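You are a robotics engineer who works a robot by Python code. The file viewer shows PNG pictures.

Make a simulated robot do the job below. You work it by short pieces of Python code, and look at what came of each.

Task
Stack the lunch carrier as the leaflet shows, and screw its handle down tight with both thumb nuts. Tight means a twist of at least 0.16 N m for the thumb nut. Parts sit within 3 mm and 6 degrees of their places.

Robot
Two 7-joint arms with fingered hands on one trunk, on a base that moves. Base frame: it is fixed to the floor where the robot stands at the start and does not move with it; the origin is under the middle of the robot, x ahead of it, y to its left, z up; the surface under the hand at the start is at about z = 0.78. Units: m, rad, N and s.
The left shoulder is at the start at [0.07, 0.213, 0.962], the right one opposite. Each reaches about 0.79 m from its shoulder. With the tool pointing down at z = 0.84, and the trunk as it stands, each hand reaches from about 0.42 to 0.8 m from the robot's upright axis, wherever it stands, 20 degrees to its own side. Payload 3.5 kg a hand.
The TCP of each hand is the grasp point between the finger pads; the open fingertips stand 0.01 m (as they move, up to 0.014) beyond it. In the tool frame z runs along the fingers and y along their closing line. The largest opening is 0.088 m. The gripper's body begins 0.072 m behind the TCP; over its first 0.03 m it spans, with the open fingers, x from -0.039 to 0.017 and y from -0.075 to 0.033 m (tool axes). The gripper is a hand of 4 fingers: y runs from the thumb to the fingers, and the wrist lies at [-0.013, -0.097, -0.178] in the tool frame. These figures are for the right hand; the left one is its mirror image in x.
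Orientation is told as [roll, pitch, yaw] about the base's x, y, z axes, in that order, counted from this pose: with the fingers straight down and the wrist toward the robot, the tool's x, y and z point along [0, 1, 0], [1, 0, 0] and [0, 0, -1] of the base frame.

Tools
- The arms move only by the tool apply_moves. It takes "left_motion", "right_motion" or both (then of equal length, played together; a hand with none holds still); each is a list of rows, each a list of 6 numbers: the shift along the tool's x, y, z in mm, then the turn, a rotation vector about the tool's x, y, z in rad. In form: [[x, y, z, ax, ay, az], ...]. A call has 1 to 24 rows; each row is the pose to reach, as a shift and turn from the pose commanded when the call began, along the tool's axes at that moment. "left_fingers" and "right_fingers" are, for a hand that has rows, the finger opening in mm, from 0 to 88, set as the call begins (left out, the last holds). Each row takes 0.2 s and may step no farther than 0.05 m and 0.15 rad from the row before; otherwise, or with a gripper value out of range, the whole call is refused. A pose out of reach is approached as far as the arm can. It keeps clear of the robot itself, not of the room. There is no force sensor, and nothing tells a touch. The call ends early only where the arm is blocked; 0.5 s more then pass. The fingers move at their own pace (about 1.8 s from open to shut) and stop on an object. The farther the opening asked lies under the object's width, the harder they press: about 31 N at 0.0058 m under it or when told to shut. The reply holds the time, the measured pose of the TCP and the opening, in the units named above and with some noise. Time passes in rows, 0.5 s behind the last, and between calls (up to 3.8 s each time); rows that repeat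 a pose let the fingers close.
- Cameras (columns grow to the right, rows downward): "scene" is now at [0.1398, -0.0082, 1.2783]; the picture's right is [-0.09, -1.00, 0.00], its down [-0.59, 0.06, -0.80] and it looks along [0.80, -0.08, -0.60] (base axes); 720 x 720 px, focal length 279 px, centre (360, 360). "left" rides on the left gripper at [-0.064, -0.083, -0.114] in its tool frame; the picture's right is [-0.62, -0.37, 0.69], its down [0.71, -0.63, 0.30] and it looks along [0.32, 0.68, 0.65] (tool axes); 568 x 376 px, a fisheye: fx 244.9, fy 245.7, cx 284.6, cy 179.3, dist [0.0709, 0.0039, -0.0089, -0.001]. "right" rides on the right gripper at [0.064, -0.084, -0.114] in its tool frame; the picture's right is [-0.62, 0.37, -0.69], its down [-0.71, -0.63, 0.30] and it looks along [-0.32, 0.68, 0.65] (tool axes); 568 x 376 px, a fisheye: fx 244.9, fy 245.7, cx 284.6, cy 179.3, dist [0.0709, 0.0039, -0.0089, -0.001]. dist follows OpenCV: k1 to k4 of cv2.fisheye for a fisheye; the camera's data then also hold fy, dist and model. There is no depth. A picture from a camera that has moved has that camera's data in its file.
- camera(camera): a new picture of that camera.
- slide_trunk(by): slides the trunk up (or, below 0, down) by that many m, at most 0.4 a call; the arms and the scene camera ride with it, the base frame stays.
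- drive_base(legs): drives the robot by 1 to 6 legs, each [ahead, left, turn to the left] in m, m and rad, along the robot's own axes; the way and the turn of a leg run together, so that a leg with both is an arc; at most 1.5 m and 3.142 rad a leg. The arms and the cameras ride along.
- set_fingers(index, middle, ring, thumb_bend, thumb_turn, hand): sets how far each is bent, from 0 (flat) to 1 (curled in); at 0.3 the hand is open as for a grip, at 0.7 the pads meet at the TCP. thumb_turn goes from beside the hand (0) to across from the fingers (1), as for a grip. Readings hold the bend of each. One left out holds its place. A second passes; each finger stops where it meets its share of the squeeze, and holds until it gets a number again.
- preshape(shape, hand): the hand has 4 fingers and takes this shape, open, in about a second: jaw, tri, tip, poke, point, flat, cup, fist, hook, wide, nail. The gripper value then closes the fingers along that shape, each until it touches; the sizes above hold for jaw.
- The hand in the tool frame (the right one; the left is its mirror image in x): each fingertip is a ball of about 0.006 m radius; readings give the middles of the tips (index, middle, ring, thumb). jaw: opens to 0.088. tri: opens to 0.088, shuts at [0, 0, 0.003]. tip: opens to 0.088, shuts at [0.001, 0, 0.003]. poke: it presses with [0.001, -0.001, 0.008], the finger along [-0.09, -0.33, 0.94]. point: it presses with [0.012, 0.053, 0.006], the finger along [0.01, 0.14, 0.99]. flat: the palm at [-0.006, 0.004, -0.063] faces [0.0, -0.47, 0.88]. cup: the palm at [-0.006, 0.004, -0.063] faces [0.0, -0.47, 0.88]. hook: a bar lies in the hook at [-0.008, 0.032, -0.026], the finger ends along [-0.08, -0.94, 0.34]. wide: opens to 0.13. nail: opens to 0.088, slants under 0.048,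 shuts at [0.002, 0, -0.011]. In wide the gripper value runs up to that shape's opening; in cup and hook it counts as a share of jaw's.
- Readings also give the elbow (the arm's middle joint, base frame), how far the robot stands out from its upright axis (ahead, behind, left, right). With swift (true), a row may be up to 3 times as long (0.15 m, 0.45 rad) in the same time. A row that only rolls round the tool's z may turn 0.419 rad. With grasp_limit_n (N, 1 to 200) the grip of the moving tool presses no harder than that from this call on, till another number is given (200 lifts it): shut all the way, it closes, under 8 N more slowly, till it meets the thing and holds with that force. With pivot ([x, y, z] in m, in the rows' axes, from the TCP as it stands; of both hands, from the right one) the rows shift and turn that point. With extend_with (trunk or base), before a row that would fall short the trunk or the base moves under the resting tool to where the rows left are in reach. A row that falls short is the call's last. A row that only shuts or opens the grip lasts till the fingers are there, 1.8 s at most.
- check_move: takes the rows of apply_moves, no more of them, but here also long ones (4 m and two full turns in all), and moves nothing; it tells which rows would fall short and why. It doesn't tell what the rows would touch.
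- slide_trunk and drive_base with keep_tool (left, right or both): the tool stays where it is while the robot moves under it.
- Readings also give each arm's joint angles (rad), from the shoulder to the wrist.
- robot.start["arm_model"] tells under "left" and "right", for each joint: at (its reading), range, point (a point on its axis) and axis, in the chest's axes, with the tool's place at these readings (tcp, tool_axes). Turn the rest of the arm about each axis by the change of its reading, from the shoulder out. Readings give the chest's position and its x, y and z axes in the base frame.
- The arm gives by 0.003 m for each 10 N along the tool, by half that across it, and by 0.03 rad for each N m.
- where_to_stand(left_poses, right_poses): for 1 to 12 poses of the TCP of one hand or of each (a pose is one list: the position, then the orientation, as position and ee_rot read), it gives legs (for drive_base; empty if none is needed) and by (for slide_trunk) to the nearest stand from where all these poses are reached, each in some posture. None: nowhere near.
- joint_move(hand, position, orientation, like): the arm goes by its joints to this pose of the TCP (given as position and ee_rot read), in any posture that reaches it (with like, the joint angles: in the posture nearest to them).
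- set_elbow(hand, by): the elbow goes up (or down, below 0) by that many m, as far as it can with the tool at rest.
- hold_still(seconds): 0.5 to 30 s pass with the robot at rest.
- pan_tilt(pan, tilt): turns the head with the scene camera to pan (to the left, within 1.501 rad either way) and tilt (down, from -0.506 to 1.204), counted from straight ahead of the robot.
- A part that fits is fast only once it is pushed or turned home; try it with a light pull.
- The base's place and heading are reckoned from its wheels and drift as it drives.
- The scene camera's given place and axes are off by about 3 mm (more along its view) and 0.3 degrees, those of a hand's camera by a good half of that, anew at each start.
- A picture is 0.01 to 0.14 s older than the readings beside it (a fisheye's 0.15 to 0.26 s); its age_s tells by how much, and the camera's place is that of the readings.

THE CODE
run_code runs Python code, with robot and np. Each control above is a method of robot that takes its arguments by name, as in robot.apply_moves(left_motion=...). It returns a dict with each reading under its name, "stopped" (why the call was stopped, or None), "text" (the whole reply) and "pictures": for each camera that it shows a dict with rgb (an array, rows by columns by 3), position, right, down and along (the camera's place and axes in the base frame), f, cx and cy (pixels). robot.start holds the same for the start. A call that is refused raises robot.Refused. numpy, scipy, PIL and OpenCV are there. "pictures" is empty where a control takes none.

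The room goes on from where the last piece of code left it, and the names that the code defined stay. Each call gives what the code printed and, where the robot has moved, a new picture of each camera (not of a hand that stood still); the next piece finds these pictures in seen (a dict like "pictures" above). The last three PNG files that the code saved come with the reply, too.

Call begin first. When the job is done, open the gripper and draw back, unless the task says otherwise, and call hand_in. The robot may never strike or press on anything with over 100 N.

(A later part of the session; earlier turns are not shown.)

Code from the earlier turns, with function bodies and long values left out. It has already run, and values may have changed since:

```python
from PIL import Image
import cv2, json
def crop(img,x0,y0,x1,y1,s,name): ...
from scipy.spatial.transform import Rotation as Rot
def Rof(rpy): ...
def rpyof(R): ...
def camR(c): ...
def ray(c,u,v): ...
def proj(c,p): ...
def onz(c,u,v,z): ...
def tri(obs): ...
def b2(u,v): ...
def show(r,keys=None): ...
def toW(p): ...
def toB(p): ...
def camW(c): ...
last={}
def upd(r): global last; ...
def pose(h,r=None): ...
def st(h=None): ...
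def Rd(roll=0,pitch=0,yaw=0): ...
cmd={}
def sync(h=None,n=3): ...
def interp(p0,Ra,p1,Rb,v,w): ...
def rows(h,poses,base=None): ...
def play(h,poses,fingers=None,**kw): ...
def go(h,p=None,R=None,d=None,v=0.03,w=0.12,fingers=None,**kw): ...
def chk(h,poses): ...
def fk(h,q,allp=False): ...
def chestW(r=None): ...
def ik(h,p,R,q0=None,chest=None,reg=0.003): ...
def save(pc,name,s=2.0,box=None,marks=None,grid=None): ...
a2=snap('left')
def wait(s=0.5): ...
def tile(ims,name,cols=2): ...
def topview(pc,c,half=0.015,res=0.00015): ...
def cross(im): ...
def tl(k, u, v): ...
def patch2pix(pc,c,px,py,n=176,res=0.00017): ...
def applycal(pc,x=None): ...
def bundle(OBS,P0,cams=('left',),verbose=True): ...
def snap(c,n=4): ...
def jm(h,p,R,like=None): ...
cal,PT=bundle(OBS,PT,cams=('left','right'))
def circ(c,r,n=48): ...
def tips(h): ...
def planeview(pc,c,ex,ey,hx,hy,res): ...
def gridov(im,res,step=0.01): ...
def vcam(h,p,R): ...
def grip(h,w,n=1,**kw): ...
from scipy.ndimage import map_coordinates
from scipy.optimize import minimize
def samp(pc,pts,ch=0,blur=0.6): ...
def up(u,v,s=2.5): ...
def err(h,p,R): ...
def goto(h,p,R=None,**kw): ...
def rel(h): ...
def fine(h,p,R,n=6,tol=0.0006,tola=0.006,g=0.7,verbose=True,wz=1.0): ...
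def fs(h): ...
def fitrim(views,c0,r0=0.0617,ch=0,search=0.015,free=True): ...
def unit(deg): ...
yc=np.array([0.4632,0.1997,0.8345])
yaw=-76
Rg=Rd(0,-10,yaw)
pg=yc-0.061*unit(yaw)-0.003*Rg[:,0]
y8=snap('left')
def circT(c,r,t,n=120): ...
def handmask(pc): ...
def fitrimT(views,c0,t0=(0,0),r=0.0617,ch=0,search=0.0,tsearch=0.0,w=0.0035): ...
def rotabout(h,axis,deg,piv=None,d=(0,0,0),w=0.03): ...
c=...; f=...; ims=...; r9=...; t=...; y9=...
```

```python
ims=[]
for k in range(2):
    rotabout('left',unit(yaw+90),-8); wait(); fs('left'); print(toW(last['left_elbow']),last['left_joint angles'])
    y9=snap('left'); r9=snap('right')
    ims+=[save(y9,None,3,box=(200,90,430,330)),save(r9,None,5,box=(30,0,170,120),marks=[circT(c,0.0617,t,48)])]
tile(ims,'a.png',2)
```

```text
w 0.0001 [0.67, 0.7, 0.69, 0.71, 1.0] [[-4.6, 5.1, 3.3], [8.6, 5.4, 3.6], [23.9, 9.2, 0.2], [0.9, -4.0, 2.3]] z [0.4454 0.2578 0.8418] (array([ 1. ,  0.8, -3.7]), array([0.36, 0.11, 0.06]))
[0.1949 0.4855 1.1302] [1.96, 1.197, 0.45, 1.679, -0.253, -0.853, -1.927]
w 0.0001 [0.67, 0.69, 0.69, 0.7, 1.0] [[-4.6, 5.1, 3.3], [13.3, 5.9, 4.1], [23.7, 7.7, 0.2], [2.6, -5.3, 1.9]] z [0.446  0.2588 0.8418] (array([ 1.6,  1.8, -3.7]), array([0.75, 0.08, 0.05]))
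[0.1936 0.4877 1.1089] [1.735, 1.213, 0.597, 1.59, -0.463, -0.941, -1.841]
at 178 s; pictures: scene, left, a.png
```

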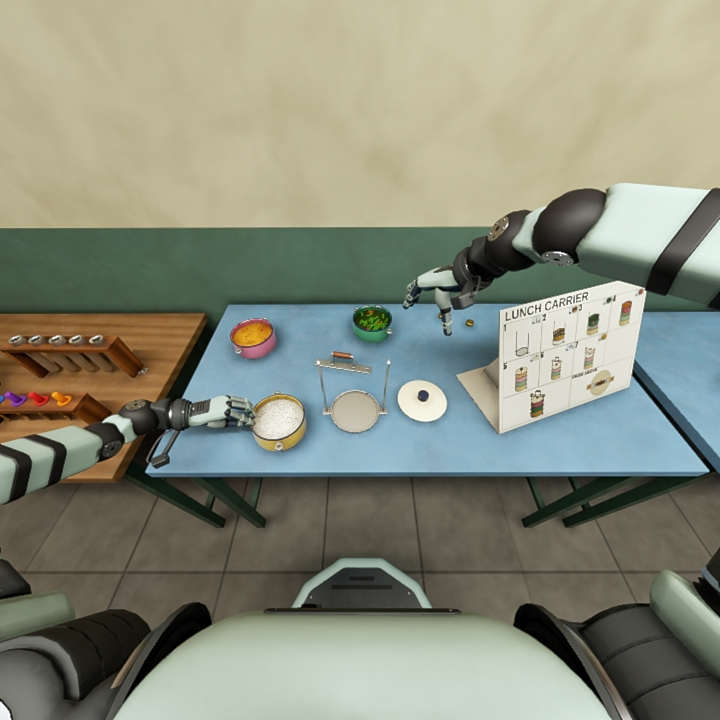

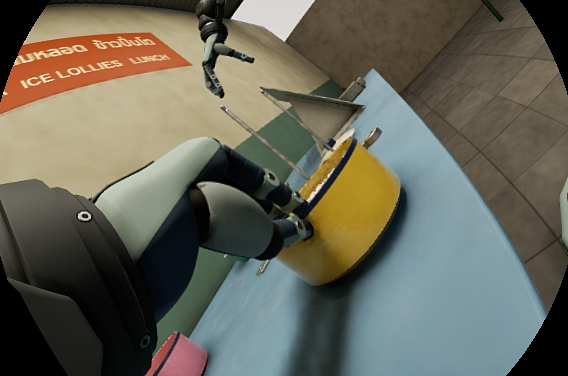

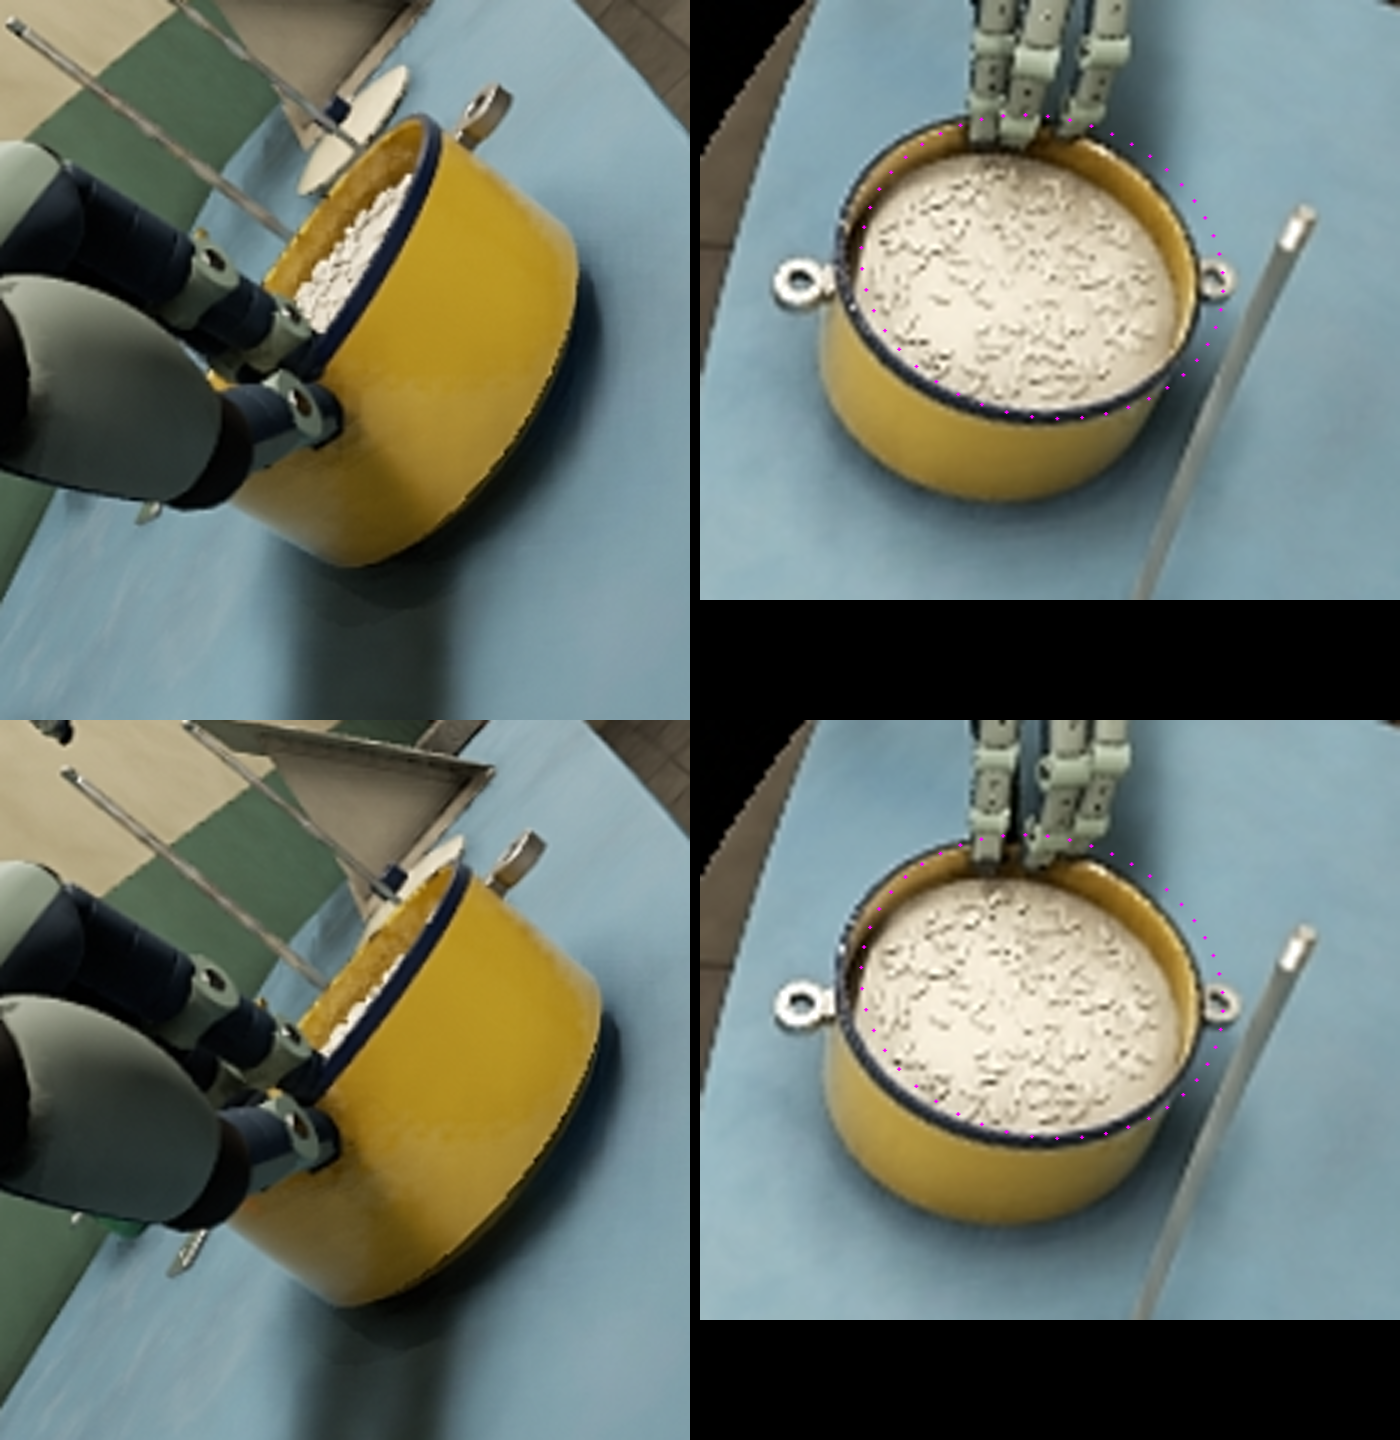

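```python
rotabout('left',unit(yaw+90),15,d=[0,0,-0.005]); rotabout('left',unit(yaw+90),15,d=[0,0,-0.0065]); wait(); fs('left')
grip('left',22,3); wait(); fs('left')
go('left',d=[0,0,0.05],v=0.01); go('left',[0.47,0.25,0.92],Rd(0,0,-60)); wait()
y7=snap('left'); r7=snap('right')
x=fitrim([y7],[0.463,0.198,0.8345],free=False); print(x,fitrim([r7],[0.463,0.198,0.8345],free=False))
Image.fromarray(gridov(topview(y7,[x[0],x[1],0.8256],0.09,0.00018),0.00018)).save('b.png')
```

```text
w 0.0001 [0.7, 0.71, 0.7, 0.7, 1.0] [[-5.1, 2.6, 2.9], [8.6, 4.1, 1.9], [22.4, 6.5, -2.1], [0.6, -5.9, 2.2]] z [0.4466 0.258  0.834 ] (array([2.2, 1. , 0. ]), array([ 0.45, -0.49, -0.01]))
w 0.0218 [0.6, 0.6, 0.6, 0.6, 1.0] [[-5.9, 17.1, 4.4], [8.8, 17.1, 2.7], [22.9, 18.4, -0.4], [0.4, -17.6, 2.7]] z [0.4472 0.2596 0.8306] (array([ 2.8,  2.6, -3.4]), array([ 0.3 , -0.12, -0.02]))
[0.4642 0.2014 0.8345 0.0617] [0.463  0.2008 0.8345 0.0617]
at 189 s; pictures: scene, left, b.png
```

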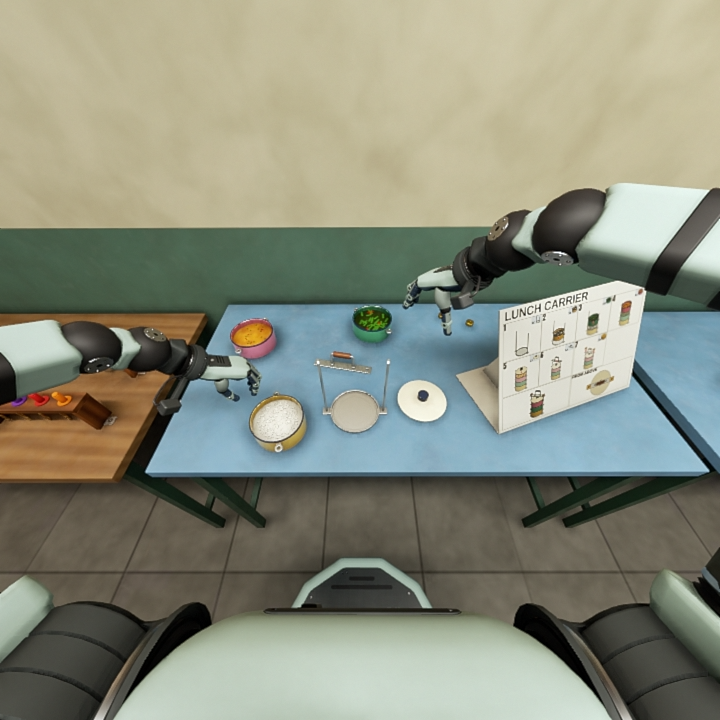

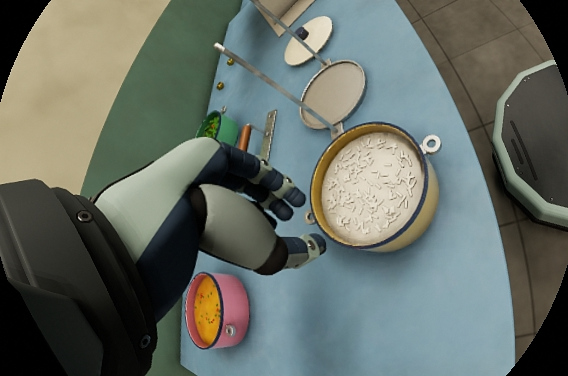

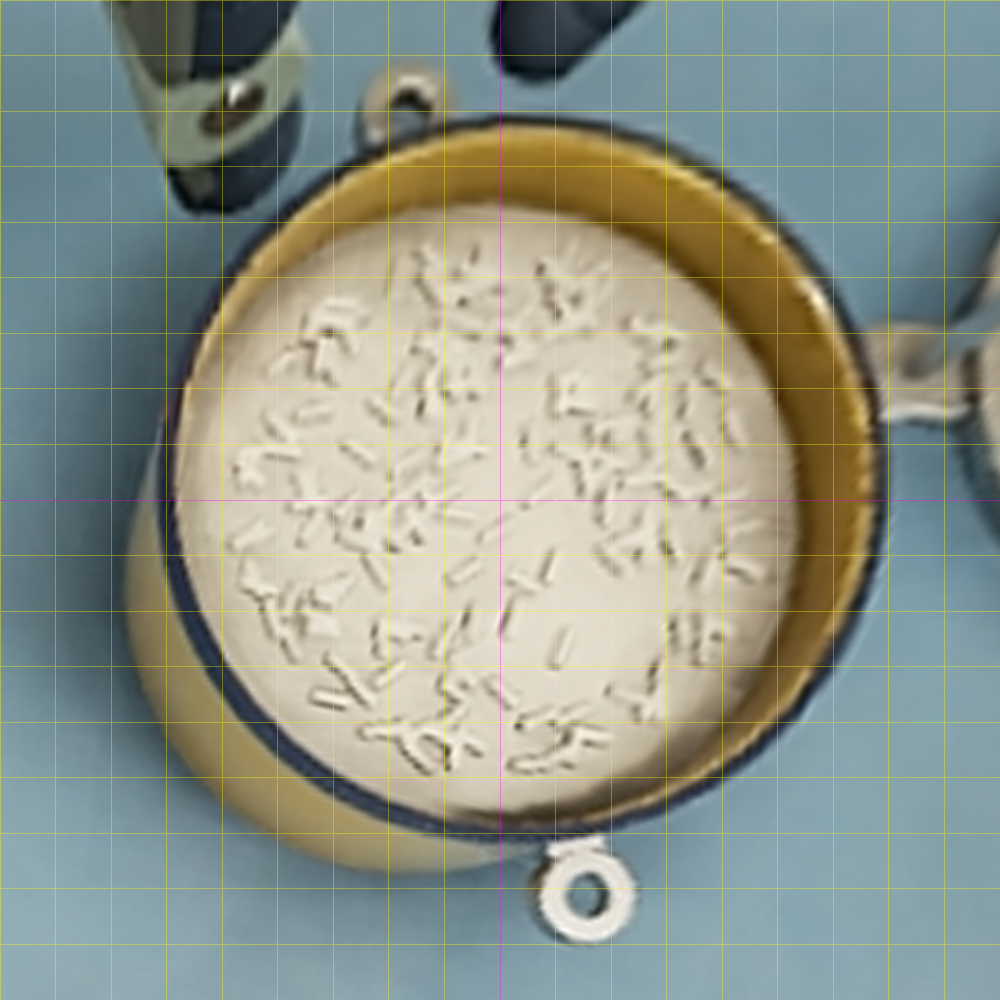

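```python
def grips(c,ear,pit=0,off=45):
    # c rim centre, ear line angle; returns poses of left and right for a diametric pinch
    a=ear-off; out={}
    for h,ang,sx in (('left',a,-0.003),('right',a+180,0.003)):
        R=Rd(0,pit,ang-180); p=np.array(c)+0.061*unit(ang)+sx*R[:,0]+[0,0,-0.003]; out[h]=(p,R)
    return out
def segd(a,b,p0,p1):
    t=np.linspace(0,1,30)[:,None]; A=a+(b-a)*t; B=p0+(p1-p0)*t
    return np.linalg.norm(A[:,None]-B[None],axis=2).min()
rods=[(np.r_[PT[k][:2],0.78],PT[k]) for k in ('tipL','tipR')]
cp,cR=chestW()
for dx,dy,cz in [(0,0,1.11),(0,0.12,1.11),(0.05,0.12,1.11),(0.05,0.12,1.2),(0,0.12,1.0)]:
    ch=(np.array([cp[0]+dx,cp[1]+dy,cz]),cR); print('base',dx,dy,cz)
    q={'left':[2.2,0.9,0.3,1.2,0,-1.0,-2.3],'right':[2.3,0.2,0.7,1.5,0.5,-0.5,-0.9]}
    for c in ([0.50,0.27,0.8345],[0.50,0.27,1.05],[0.51,0.022,1.05],[0.51,0.022,0.838]):
        g=grips(c,90); s=''
        for h in g:
            q[h],e=ik(h,*g[h],q[h],ch); J=fk(h,q[h],True)[2]@cR.T+ch[0]
            d=min(segd(J[i],J[i+1],*rd) for i in (3,4,5) for rd in rods)
            s+=' %s e%.3f q%s elbow%s d%.3f |'%(h[0],e,q[h].round(1),J[3].round(2),d)
        print(s)
```

```text
base 0 0 1.11
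 l e0.000 q[ 1.7  0.4  0.3  0.7 -0.1 -1.6 -2.5] elbow[0.35 0.32 1.12] d0.270 | r e0.000 q[ 1.9 -0.4  1.   1.3  0.6  0.1 -0.5] elbow[ 0.33 -0.07  1.17] d0.122 |
 l e0.000 q[ 2.1  0.4  0.3  0.6 -0.  -2.  -2.4] elbow[0.33 0.32 1.22] d0.337 | r e0.000 q[ 2.3 -0.3  1.3  1.3  0.8 -0.3 -0.5] elbow[ 0.28 -0.09  1.29] d0.236 |
 l e0.000 q[ 2.1  0.   0.6  0.7  0.2 -1.8 -2.2] elbow[0.35 0.21 1.23] d0.223 | r e0.000 q[ 2.4  0.5  1.1  2.   0.8 -0.2 -0.7] elbow[ 0.27 -0.33  1.3 ] d0.218 |
 l e0.000 q[ 1.7  0.   0.5  0.7  0.1 -1.4 -2.3] elbow[0.37 0.21 1.13] d0.095 | r e0.000 q[ 1.9  0.4  0.9  2.   0.5  0.3 -0.9] elbow[ 0.34 -0.31  1.19] d0.084 |
base 0 0.12 1.11
 l e0.000 q[ 1.8  0.3  0.4  0.9 -0.1 -1.4 -2.4] elbow[0.36 0.4  1.15] d0.270 | r e0.000 q[ 2.  -0.1  0.9  1.8  0.4  0.3 -0.5] elbow[ 0.35 -0.04  1.22] d0.122 |
 l e0.000 q[ 2.2  0.3  0.4  0.9  0.  -1.8 -2.2] elbow[0.33 0.4  1.25] d0.337 | r e0.000 q[ 2.5  0.1  1.1  1.7  0.6 -0.2 -0.4] elbow[ 0.27 -0.08  1.33] d0.236 |
 l e0.008 q[ 1.9 -0.3  0.7  0.2  0.  -1.8 -1.8] elbow[0.35 0.23 1.17] d0.219 | r e0.000 q[ 2.6  0.8  0.8  2.1  0.7 -0.3 -1. ] elbow[ 0.2  -0.28  1.3 ] d0.218 |
 l e0.006 q[ 1.5 -0.3  0.6  0.2 -0.  -1.6 -2. ] elbow[0.35 0.23 1.06] d0.089 | r e0.000 q[ 2.1  0.8  0.6  2.1  0.3  0.2 -1.2] elbow[ 0.28 -0.28  1.2 ] d0.084 |
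base 0.05 0.12 1.11
 l e0.000 q[ 2.   0.3  0.3  1.3 -0.  -1.2 -2.4] elbow[0.4  0.42 1.2 ] d0.270 | r e0.000 q[ 2.1 -0.1  0.9  1.9  0.5  0.4 -0.4] elbow[ 0.39 -0.03  1.23] d0.122 |
 l e0.000 q[ 2.4  0.3  0.4  1.3  0.1 -1.6 -2.3] elbow[0.34 0.43 1.3 ] d0.337 | r e0.000 q[ 2.5  0.1  1.2  1.9  0.7 -0.2 -0.3] elbow[ 0.31 -0.09  1.35] d0.236 |
 l e0.000 q[ 2.1 -0.1  0.8  0.9  0.2 -1.5 -1.9] elbow[0.38 0.29 1.25] d0.223 | r e0.000 q[ 2.7  0.9  0.9  2.2  0.8 -0.3 -0.9] elbow[ 0.23 -0.31  1.28] d0.218 |
 l e0.000 q[ 1.8 -0.1  0.7  0.9  0.1 -1.2 -2.1] elbow[0.41 0.28 1.15] d0.095 | r e0.000 q[ 2.1  0.9  0.7  2.3  0.4  0.3 -1.2] elbow[ 0.31 -0.31  1.19] d0.084 |
base 0.05 0.12 1.2
 l e0.000 q[ 1.7  0.3  0.3  1.1 -0.1 -1.2 -2.4] elbow[0.41 0.41 1.22] d0.270 | r e0.000 q[ 1.8 -0.2  0.8  1.8  0.4  0.5 -0.5] elbow[ 0.41 -0.02  1.24] d0.122 |
 l e0.000 q[ 2.3  0.3  0.3  1.4  0.  -1.4 -2.3] elbow[0.36 0.43 1.36] d0.337 | r e0.000 q[ 2.3  0.   1.1  2.   0.7  0.1 -0.3] elbow[ 0.35 -0.07  1.39] d0.236 |
 l e0.000 q[ 2.  -0.1  0.8  1.   0.1 -1.3 -2. ] elbow[0.4  0.29 1.31] d0.223 | r e0.000 q[ 2.5  0.9  0.8  2.3  0.7 -0.  -1. ] elbow[ 0.26 -0.31  1.34] d0.218 |
 l e0.000 q[ 1.5 -0.2  0.6  0.6  0.1 -1.2 -2.1] elbow[0.41 0.26 1.16] d0.095 | r e0.000 q[ 1.8  0.8  0.6  2.1  0.2  0.4 -1.4] elbow[ 0.34 -0.29  1.22] d0.084 |
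base 0 0.12 1.0
 l e0.000 q[ 2.   0.3  0.4  1.  -0.  -1.6 -2.3] elbow[0.34 0.41 1.11] d0.270 | r e0.000 q[ 2.3 -0.   1.   1.8  0.5  0.  -0.4] elbow[ 0.31 -0.06  1.18] d0.122 |
 l e0.012 q[ 2.3  0.2  0.5  0.7  0.  -2.  -2.1] elbow[0.31 0.39 1.16] d0.333 | r e0.000 q[ 2.6  0.   1.1  1.5  0.6 -0.6 -0.5] elbow[ 0.23 -0.08  1.25] d0.236 |
 l e0.031 q[ 2.  -0.3  0.8  0.2  0.  -1.9 -1.7] elbow[0.33 0.24 1.11] d0.206 | r e0.000 q[ 2.8  0.7  0.8  1.8  0.7 -0.7 -0.9] elbow[ 0.17 -0.25  1.23] d0.218 |
 l e0.000 q[ 1.7 -0.3  0.6  0.2 -0.  -1.7 -1.9] elbow[0.35 0.23 1.01] d0.086 | r e0.000 q[ 2.5  0.8  0.6  2.1  0.5 -0.1 -1. ] elbow[ 0.24 -0.28  1.16] d0.084 |
at 189 s; pictures: none, as the robot has not moved
```

```python
go('left',[0.45,0.22,1.0],Rd(0,0,-30))
go('right',[0.50,-0.16,1.07],Rd(0,0,30))
upd(robot.slide_trunk(by=0.04))
r=upd(robot.drive_base(legs=[[0.08,0.09,0]])); sync(); st(); print(r['robot x, y, heading'])
upd(robot.pan_tilt(pan=0,tilt=1.0))
l1=snap('left'); r1=snap('right')
save(l1,'a.png',2,marks=list(PT.values())+[circ([0.4642,0.2014,0.8345],0.0617)]); save(r1,'b.png',2,marks=list(PT.values())+[circ([0.4642,0.2014,0.8345],0.0617)])
```

```text
left [0.5319 0.3132 1.0366] rpy deg [  0.06   0.06 -29.62] w 0.0218 q [2.822, 0.873, 0.442, 2.218, 0.599, -0.147, -0.873]
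right [ 0.5724 -0.0649  1.1147] rpy deg [ 0.06  0.17 28.76] w 0.0878 q [2.721, 0.675, 0.735, 1.976, 0.705, -0.33, -0.717]
t 195.8 stopped None chest [0.0865 0.0954 1.151 ]
[0.3537, 0.2648, -0.454]
at 197 s; pictures: scene, right, left, a.png, b.png
```

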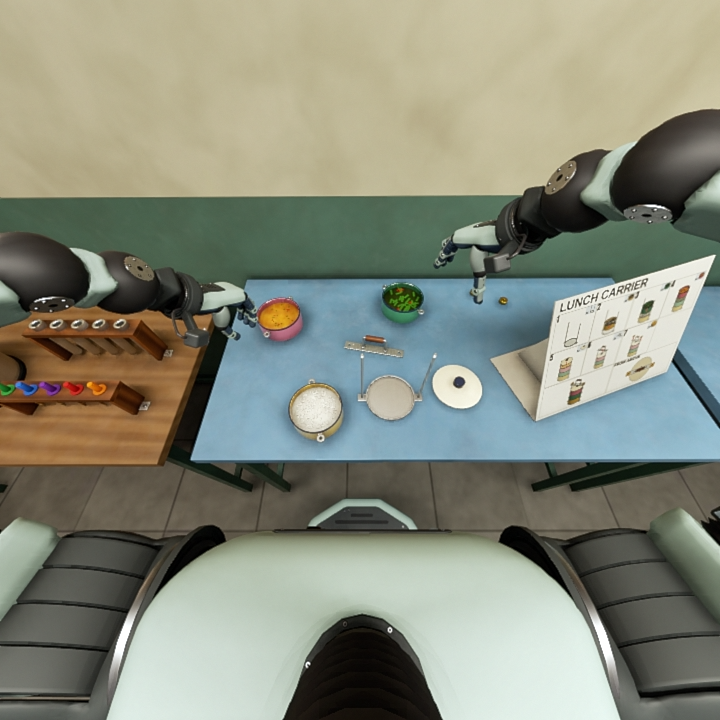

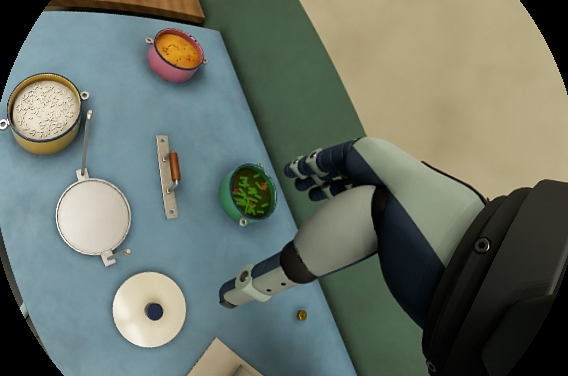

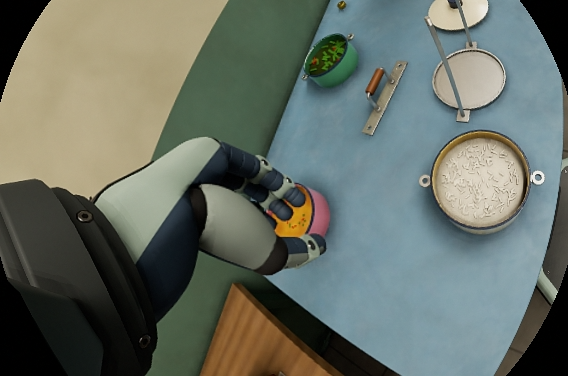

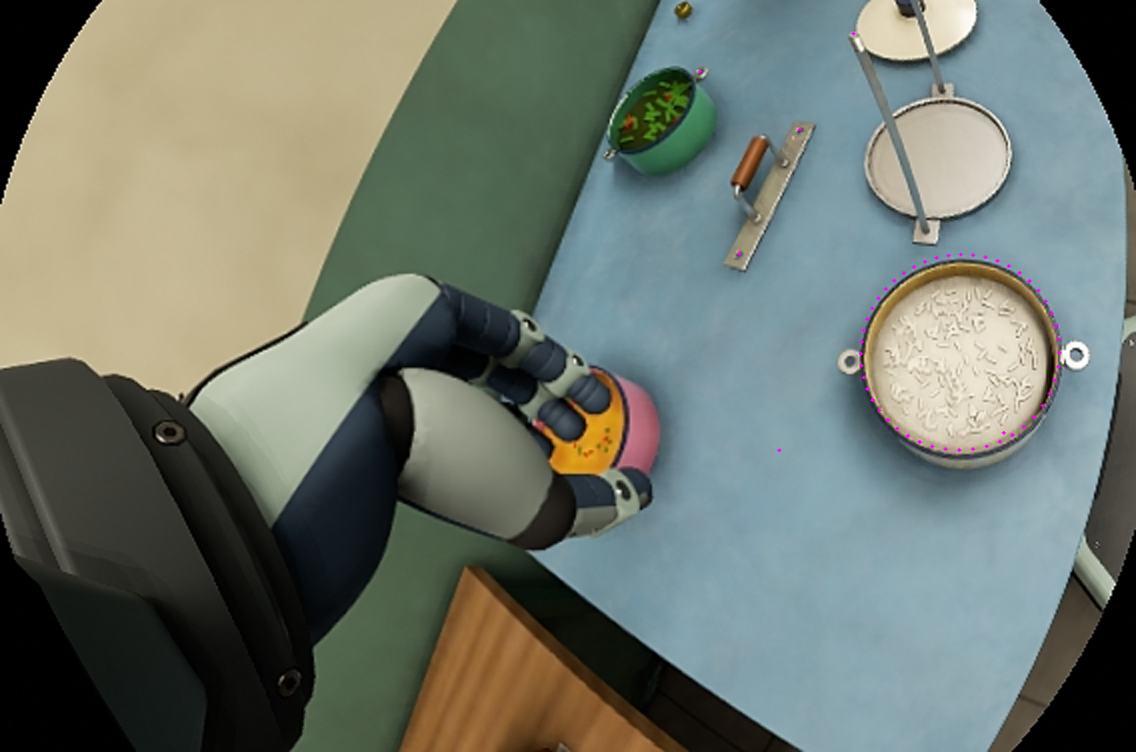

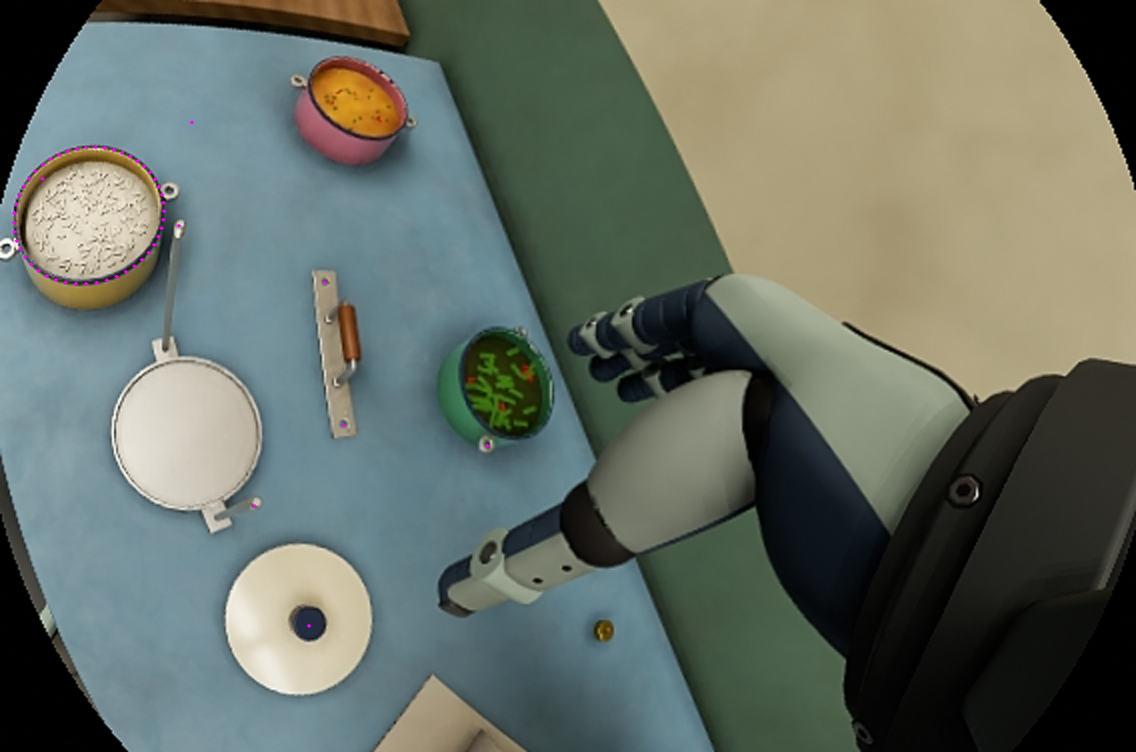

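```python
def gsamp(pc,pts):
    if 'grad' not in pc:
        g=cv2.GaussianBlur(pc['rgb'].astype(np.float32),(0,0),0.6)
        pc['grad']=np.sqrt((cv2.Sobel(g,cv2.CV_32F,1,0)**2+cv2.Sobel(g,cv2.CV_32F,0,1)**2).sum(2))
    uv=proj(pc,pts); return map_coordinates(pc['grad'],[uv[:,1],uv[:,0]],order=1,cval=0)
def ringscore(views,p): return sum(np.sqrt(gsamp(v,np.vstack([circ(p,0.0086,24),circ(p,0.0042,24)]))).mean() for v in views)
def findpot(views,c0,a0,ch=0,search=0.015,asearch=25):
    x=fitrim(views,[c0[0],c0[1],0.8345],free=False,ch=ch,search=search); c=x[:3]
    A=np.arange(a0-asearch,a0+asearch,0.25)
    sc=[ringscore(views,c+0.0725*unit(a)-[0,0,0.009])+ringscore(views,c-0.0725*unit(a)-[0,0,0.009]) for a in A]
    return c,A[int(np.argmax(sc))]
def potmarks(c,a): return [circ(c,0.0617),circ(c+0.0725*unit(a)-[0,0,0.009],0.0086,8),circ(c-0.0725*unit(a)-[0,0,0.009],0.0086,8)]
def armclear(h):
    cp,cR=chestW(); J=fk(h,last[h+'_joint angles'],True)[2]@cR.T+cp
    return round(min(segd(J[i],J[i+1],*rd) for i in (3,4,5) for rd in rods),3)
def pinchpose(h,c,ang,pit=0,dz=-0.003):
    R=Rd(0,pit,ang-180); return np.array(c)+0.061*unit(ang)+(-0.003 if h=='left' else 0.003)*R[:,0]+[0,0,dz],R
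c,a=findpot([l1],[0.464,0.203],12.7); print(c,a)
p,R=pinchpose('left',c,148)
go('left',p+[0.03,0.02,0.09],R); goto('left',p+[0,0,0.03],R,v=0.015)
l2=snap('left'); c2,a2=findpot([l2],c,a,search=0.004); print(c2,a2); st('left')
save(l2,'a.png',2,marks=potmarks(c2,a2))
```

```text
[0.4625 0.2053 0.8345] 12.95
!! stopped None err [0.0255 0.0158 0.0303] 0.01192452098554051
time: 198.3
left_position: [0.7734, 0.2549, 0.9518]
left_ee_rot: [0.004, 0.004, -1.004]
left_width: 0.0218
left_shape: jaw
left_bend: [0.6, 0.6, 0.6, 0.6, 1.0]
left_fingertips: [[-0.0059, 0.0171, 0.0044], [0.0088, 0.0171, 0.0027], [0.0229, 0.0184, -0.0004], [0.0004, -0.0176, 0.0027]]
left_joint angles: [2.587, 0.906, 0.506, 2.519, 0.581, 0.271, -0.792]
left_elbow: [0.719, 0.5723, 1.3024]
left hand
Traceback (most recent call last):
  File "code40", line 21, in <module>
    go('left',p+[0.03,0.02,0.09],R); goto('left',p+[0,0,0.03],R,v=0.015)
    ~~^^^^^^^^^^^^^^^^^^^^^^^^^^^^^
  File "code6", line 49, in go
    return play(h,interp(p0,Ra,p1,Ra if R is None else R,v,w),fingers,**kw)
  File "code6", line 43, in play
    print('!! stopped',r['stopped'],'err',p-ch[-1][0],ea); print(r['text'][:400]); sync(h,2); raise RuntimeError('move fell short')
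                                                                                              ^^^^^^^^^^^^^^^^^^^^^^^^^^^^^^^^^^^^^
RuntimeError: move fell short
at 199 s; pictures: scene, left
```

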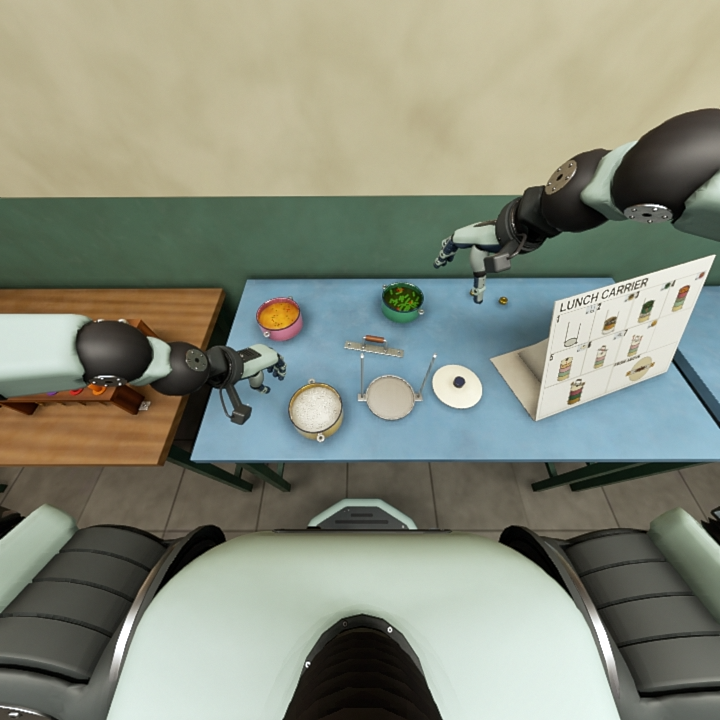

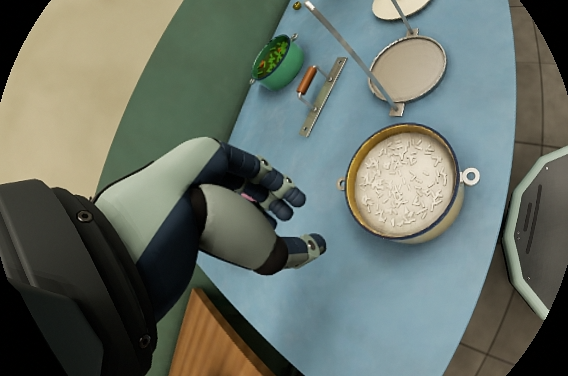

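```python
def trailer(c,phi,direc,s,n=None,L=0.09):
    n=n or int(s/0.004); p=np.array(c)+0.061*unit(phi); out=[]
    for i in range(n):
        th=np.radians(phi-direc); phi-=np.degrees(np.sin(th)*s/n/L); p=p+unit(direc)*s/n
        out.append((p-0.061*unit(phi),phi))
    return out
def ikpath(h,poses,ch=None,q=None,every=1):
    ch=ch or chestW(); out=[]
    for p,R in poses[::every]+[poses[-1]]:
        q,e=ik(h,p,R,q,ch); out.append((round(e,4),q.round(1)))
    return out
cp,cR=chestW()
for phi0,direc,s in [(135,35,0.17),(125,25,0.16)]:
    T=trailer(c,phi0,direc,s); print(phi0,T[-1],'ear',a+180+T[-1][1]-phi0)
    for cz in (1.15,1.25):
        print(cz,[(e,q.tolist()) for e,q in ikpath('left',[pinchpose('left',c,phi0)]+[pinchpose('left',cc,ph) for cc,ph in T],(np.r_[cp[:2],cz],cR),every=20)])
```

```text
135 (array([0.5237, 0.296 , 0.8345]), np.float64(54.964485610438864)) ear 112.91448561043885
1.15 [(np.float64(0.0001), [2.0, 1.0, 0.5, 2.5, 0.2, 0.6, -1.4]), (np.float64(0.0001), [2.1, 0.8, 0.4, 1.9, 0.2, -0.5, -2.1]), (np.float64(0.0001), [1.9, 0.5, 0.3, 1.4, 0.0, -1.1, -2.4]), (np.float64(0.0), [1.9, 0.5, 0.3, 1.3, 0.0, -1.1, -2.5])]
1.25 [(np.float64(0.0002), [1.6, 0.8, 0.4, 2.2, -0.2, 0.6, -1.7]), (np.float64(0.0001), [1.8, 0.6, 0.3, 1.7, -0.2, -0.4, -2.1]), (np.float64(0.0001), [1.6, 0.4, 0.2, 1.1, -0.3, -1.0, -2.3]), (np.float64(0.0), [1.6, 0.4, 0.2, 1.0, -0.3, -1.1, -2.3])]
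125 (array([0.5312, 0.2781, 0.8345]), np.float64(47.31270882430539)) ear 115.26270882430538
1.15 [(np.float64(0.0001), [2.1, 1.0, 0.4, 2.4, 0.2, 0.3, -1.6]), (np.float64(0.0001), [2.1, 0.7, 0.4, 1.8, 0.1, -0.6, -2.2]), (np.float64(0.0001), [1.9, 0.4, 0.3, 1.2, -0.0, -1.2, -2.5]), (np.float64(0.0), [1.9, 0.4, 0.3, 1.2, -0.0, -1.2, -2.5])]
1.25 [(np.float64(0.0002), [1.7, 0.8, 0.4, 2.1, -0.2, 0.4, -1.8]), (np.float64(0.0001), [1.8, 0.5, 0.3, 1.6, -0.1, -0.6, -2.1]), (np.float64(0.0002), [1.6, 0.3, 0.3, 0.9, -0.2, -1.2, -2.4]), (np.float64(0.0), [1.5, 0.3, 0.3, 0.9, -0.2, -1.2, -2.4])]
at 199 s; pictures: none, as the robot has not moved
```

```python
upd(robot.slide_trunk(by=0.06)); sync(n=1)
p,R=pinchpose('left',c,142)
go('left',p+[0.02,0.02,0.07],R); goto('left',p+[0,0,0.025],R,v=0.015)
l2=snap('left'); c2,a2=findpot([l2],c,a,search=0.004); print(c2,a2); st('left')
save(l2,'a.png',2,marks=potmarks(c2,a2))
```

```text
fine left 5 err mm [ 0.55 -0.23  1.  ] deg [ 0.05 -0.04 -0.01] bias mm [-0.2  1.7 -1.6]
[0.4636 0.2036 0.8345] 13.45
left [0.4121 0.2408 0.8555] rpy deg [ -0.06   0.   -37.99] w 0.0218 q [1.634, 1.056, 0.768, 2.445, 0.241, 0.742, -1.489]
t 206.8 stopped None chest [0.0861 0.0948 1.2063]
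at 207 s; pictures: scene, right, left, a.png
```

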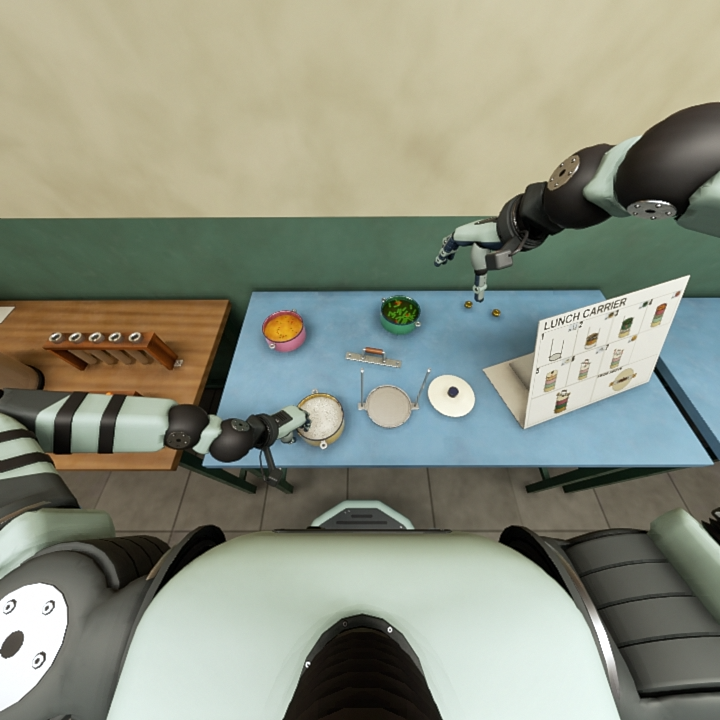

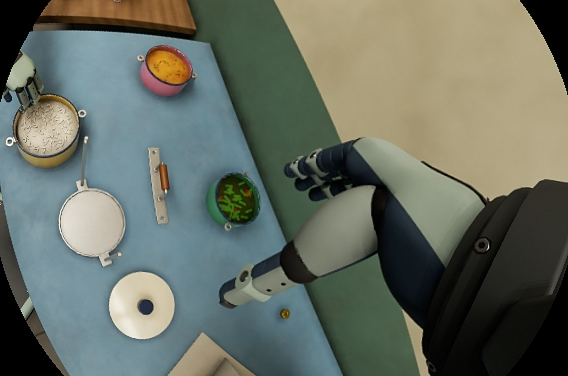

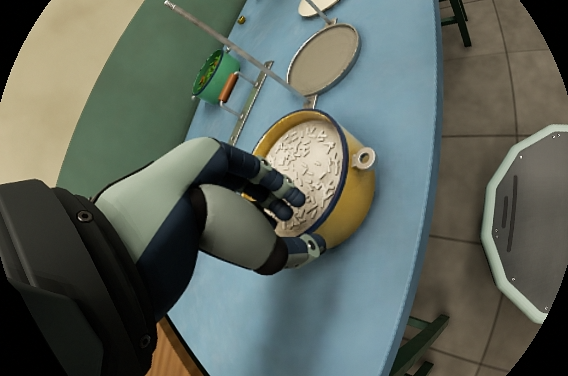

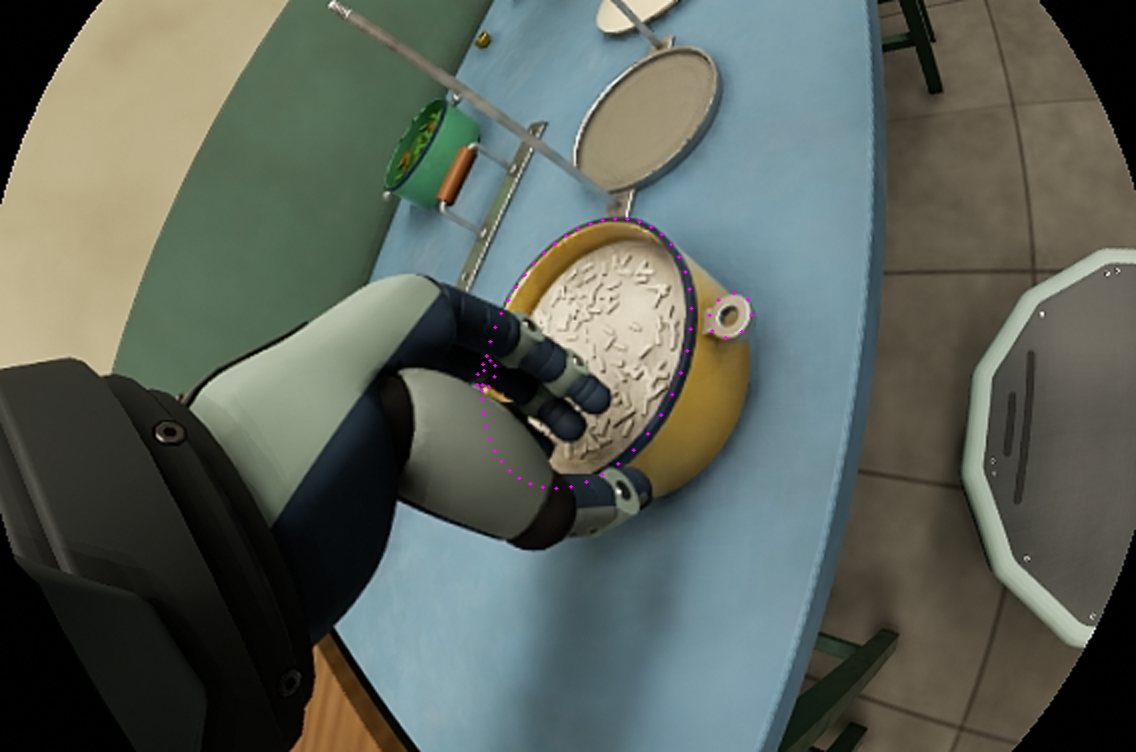

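```python
c,a=c2,a2
def playb(h,poses,bias=None,**kw):
    # play target poses with the present command bias added
    return play(h,[(p+(np.zeros(3) if bias is None else bias),R) for p,R in poses],**kw)
p,R=pinchpose('left',c,142)
go('left',d=[0,0,-0.024],v=0.005); fine('left',p,R,n=3)
grip('left',0,3); wait(); fs('left')
T=trailer(c,142,33,0.168,L=0.072); print(T[-1], a+180+T[-1][1]-142)
b=np.array([0,0,0.001])
playb('left',[pinchpose('left',cc,ph) for cc,ph in T[:22]],b); fs('left'); l3=snap('left')
playb('left',[pinchpose('left',cc,ph) for cc,ph in T[22:]],b); wait(); fs('left'); st('left')
l4=snap('left'); c,a=findpot([l4],T[-1][0],a+180+T[-1][1]-142); print(c,a)
tile([save(l3,None,1.25),save(l4,None,1.25,marks=potmarks(c,a))],'a.png')
```

```text
fine left 2 err mm [-1.11 -0.26 -1.  ] deg [ 0.12  0.06 -0.01] bias mm [ 0.2  1.8 -2.1]
w 0.0 [0.7, 0.71, 0.68, 0.72, 1.0] [[-4.2, 5.3, 2.4], [7.0, 3.5, 2.5], [22.8, 8.4, 0.0], [0.1, -3.7, 1.7]] z [0.4145 0.2388 0.8321] (array([ 0.6, -1.8,  2.7]), array([-0.29,  0.01, -0.22]))
(array([0.5156, 0.2874, 0.8345]), np.float64(47.941971728566465)) 99.39197172856646
w 0.0 [0.69, 0.71, 0.71, 0.72, 1.0] [[-5.1, 6.4, 3.6], [9.6, 3.1, 2.9], [23.2, 4.1, -0.8], [-1.8, -4.3, 1.6]] z [0.4869 0.289  0.8343] (array([ 0.5, -0.7,  1.8]), array([-0.18, -0.02, -0.11]))
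w 0.0 [0.7, 0.71, 0.71, 0.72, 1.0] [[-5.1, 6.4, 3.6], [8.5, 2.8, 2.9], [23.2, 4.1, -0.8], [1.3, -4.0, 1.7]] z [0.5547 0.3344 0.8324] (array([ 0.5, -0.4, -0.1]), array([-0.2 , -0.05,  0.11]))
left [0.5547 0.3344 0.8324] rpy deg [   0.17   -0.11 -131.95] w 0.0 q [1.756, 0.426, 0.401, 1.197, 0.248, -1.112, -2.709]
t 222.2 stopped None chest [0.087  0.094  1.2027]
[0.5262 0.28   0.8345] 111.39197172856646
at 222 s; pictures: scene, left, a.png
```

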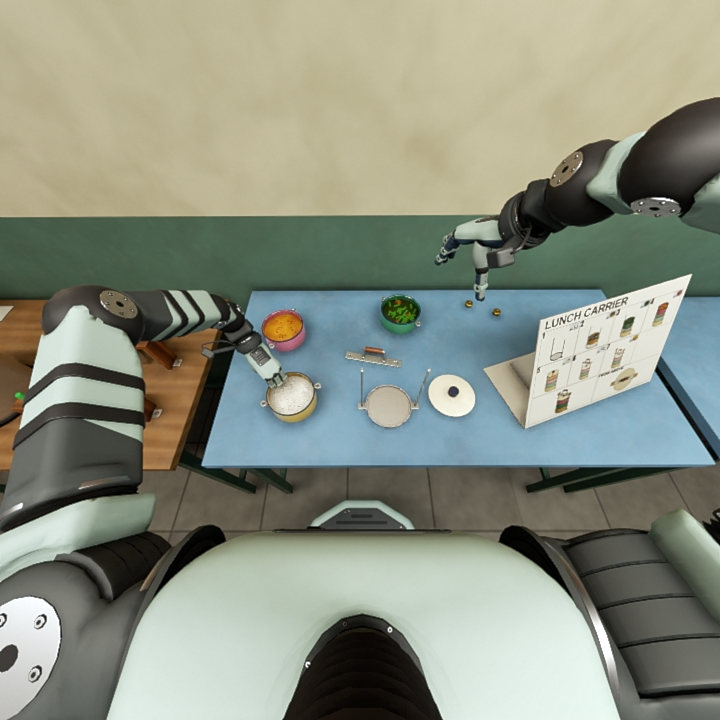

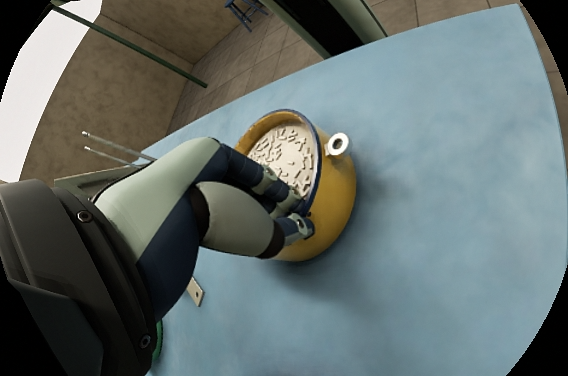

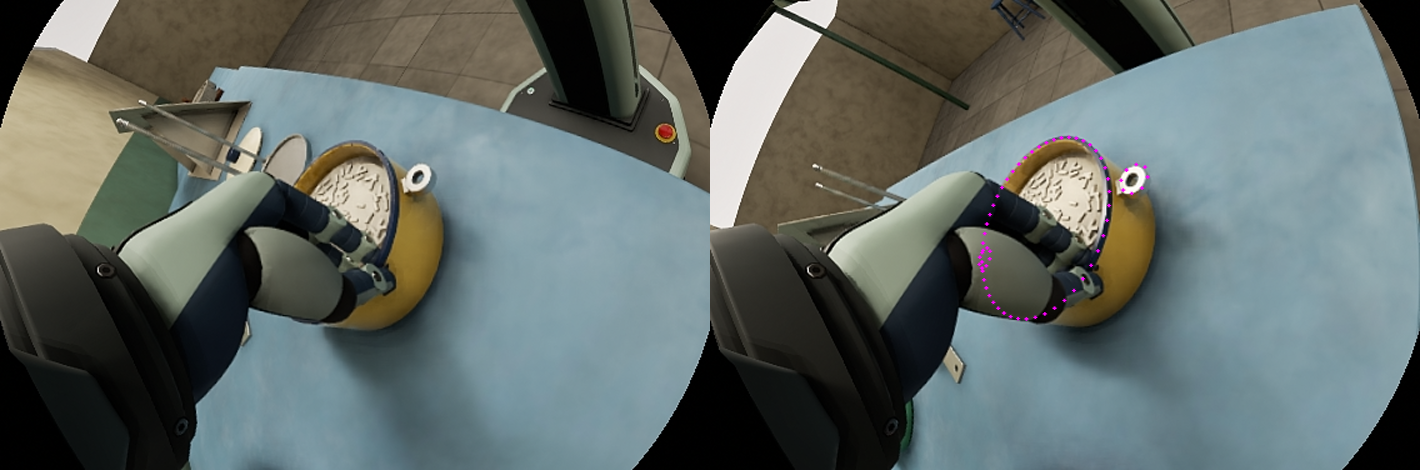

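```python
go('left',R=Rd(0,0,-141),d=0.027*unit(-15),v=0.004); wait()
grip('left',22,3); wait(); go('left',d=[0,0,0.04],v=0.01)
go('left',[0.56,0.32,0.90],Rd(0,0,-125)); wait()
go('right',[0.47,0.0,1.10],Rd(0,0,40)); go('right',[0.44,0.16,1.03],Rd(0,0,45),fingers=22); wait(); st(); print(armclear('right'),toW(last['right_elbow']))
l4=snap('left'); r4=snap('right')
cl,al=findpot([l4],c,97); cr,ar=findpot([r4],c,97); print(cl,al,cr,ar)
save(l4,'a.png',2,marks=potmarks(cl,al)); save(r4,'b.png',2,marks=potmarks(cr,ar))
```

```text
left [0.5592 0.3209 0.9011] rpy deg [   0.29   -0.23 -125.54] w 0.0214 q [1.95, 0.489, 0.435, 1.358, 0.283, -1.096, -2.557]
right [0.4417 0.1634 1.034 ] rpy deg [ 0.23  0.   44.86] w 0.0203 q [2.454, 0.058, 1.035, 2.255, 0.55, 0.208, -0.185]
t 234.1 stopped None chest [0.0875 0.0962 1.2019]
0.216 [ 0.3538 -0.1106  1.4209]
[0.5417 0.2825 0.8345] 99.0 [0.5412 0.2799 0.8345] 99.25
at 234 s; pictures: scene, right, left, a.png, b.png
```

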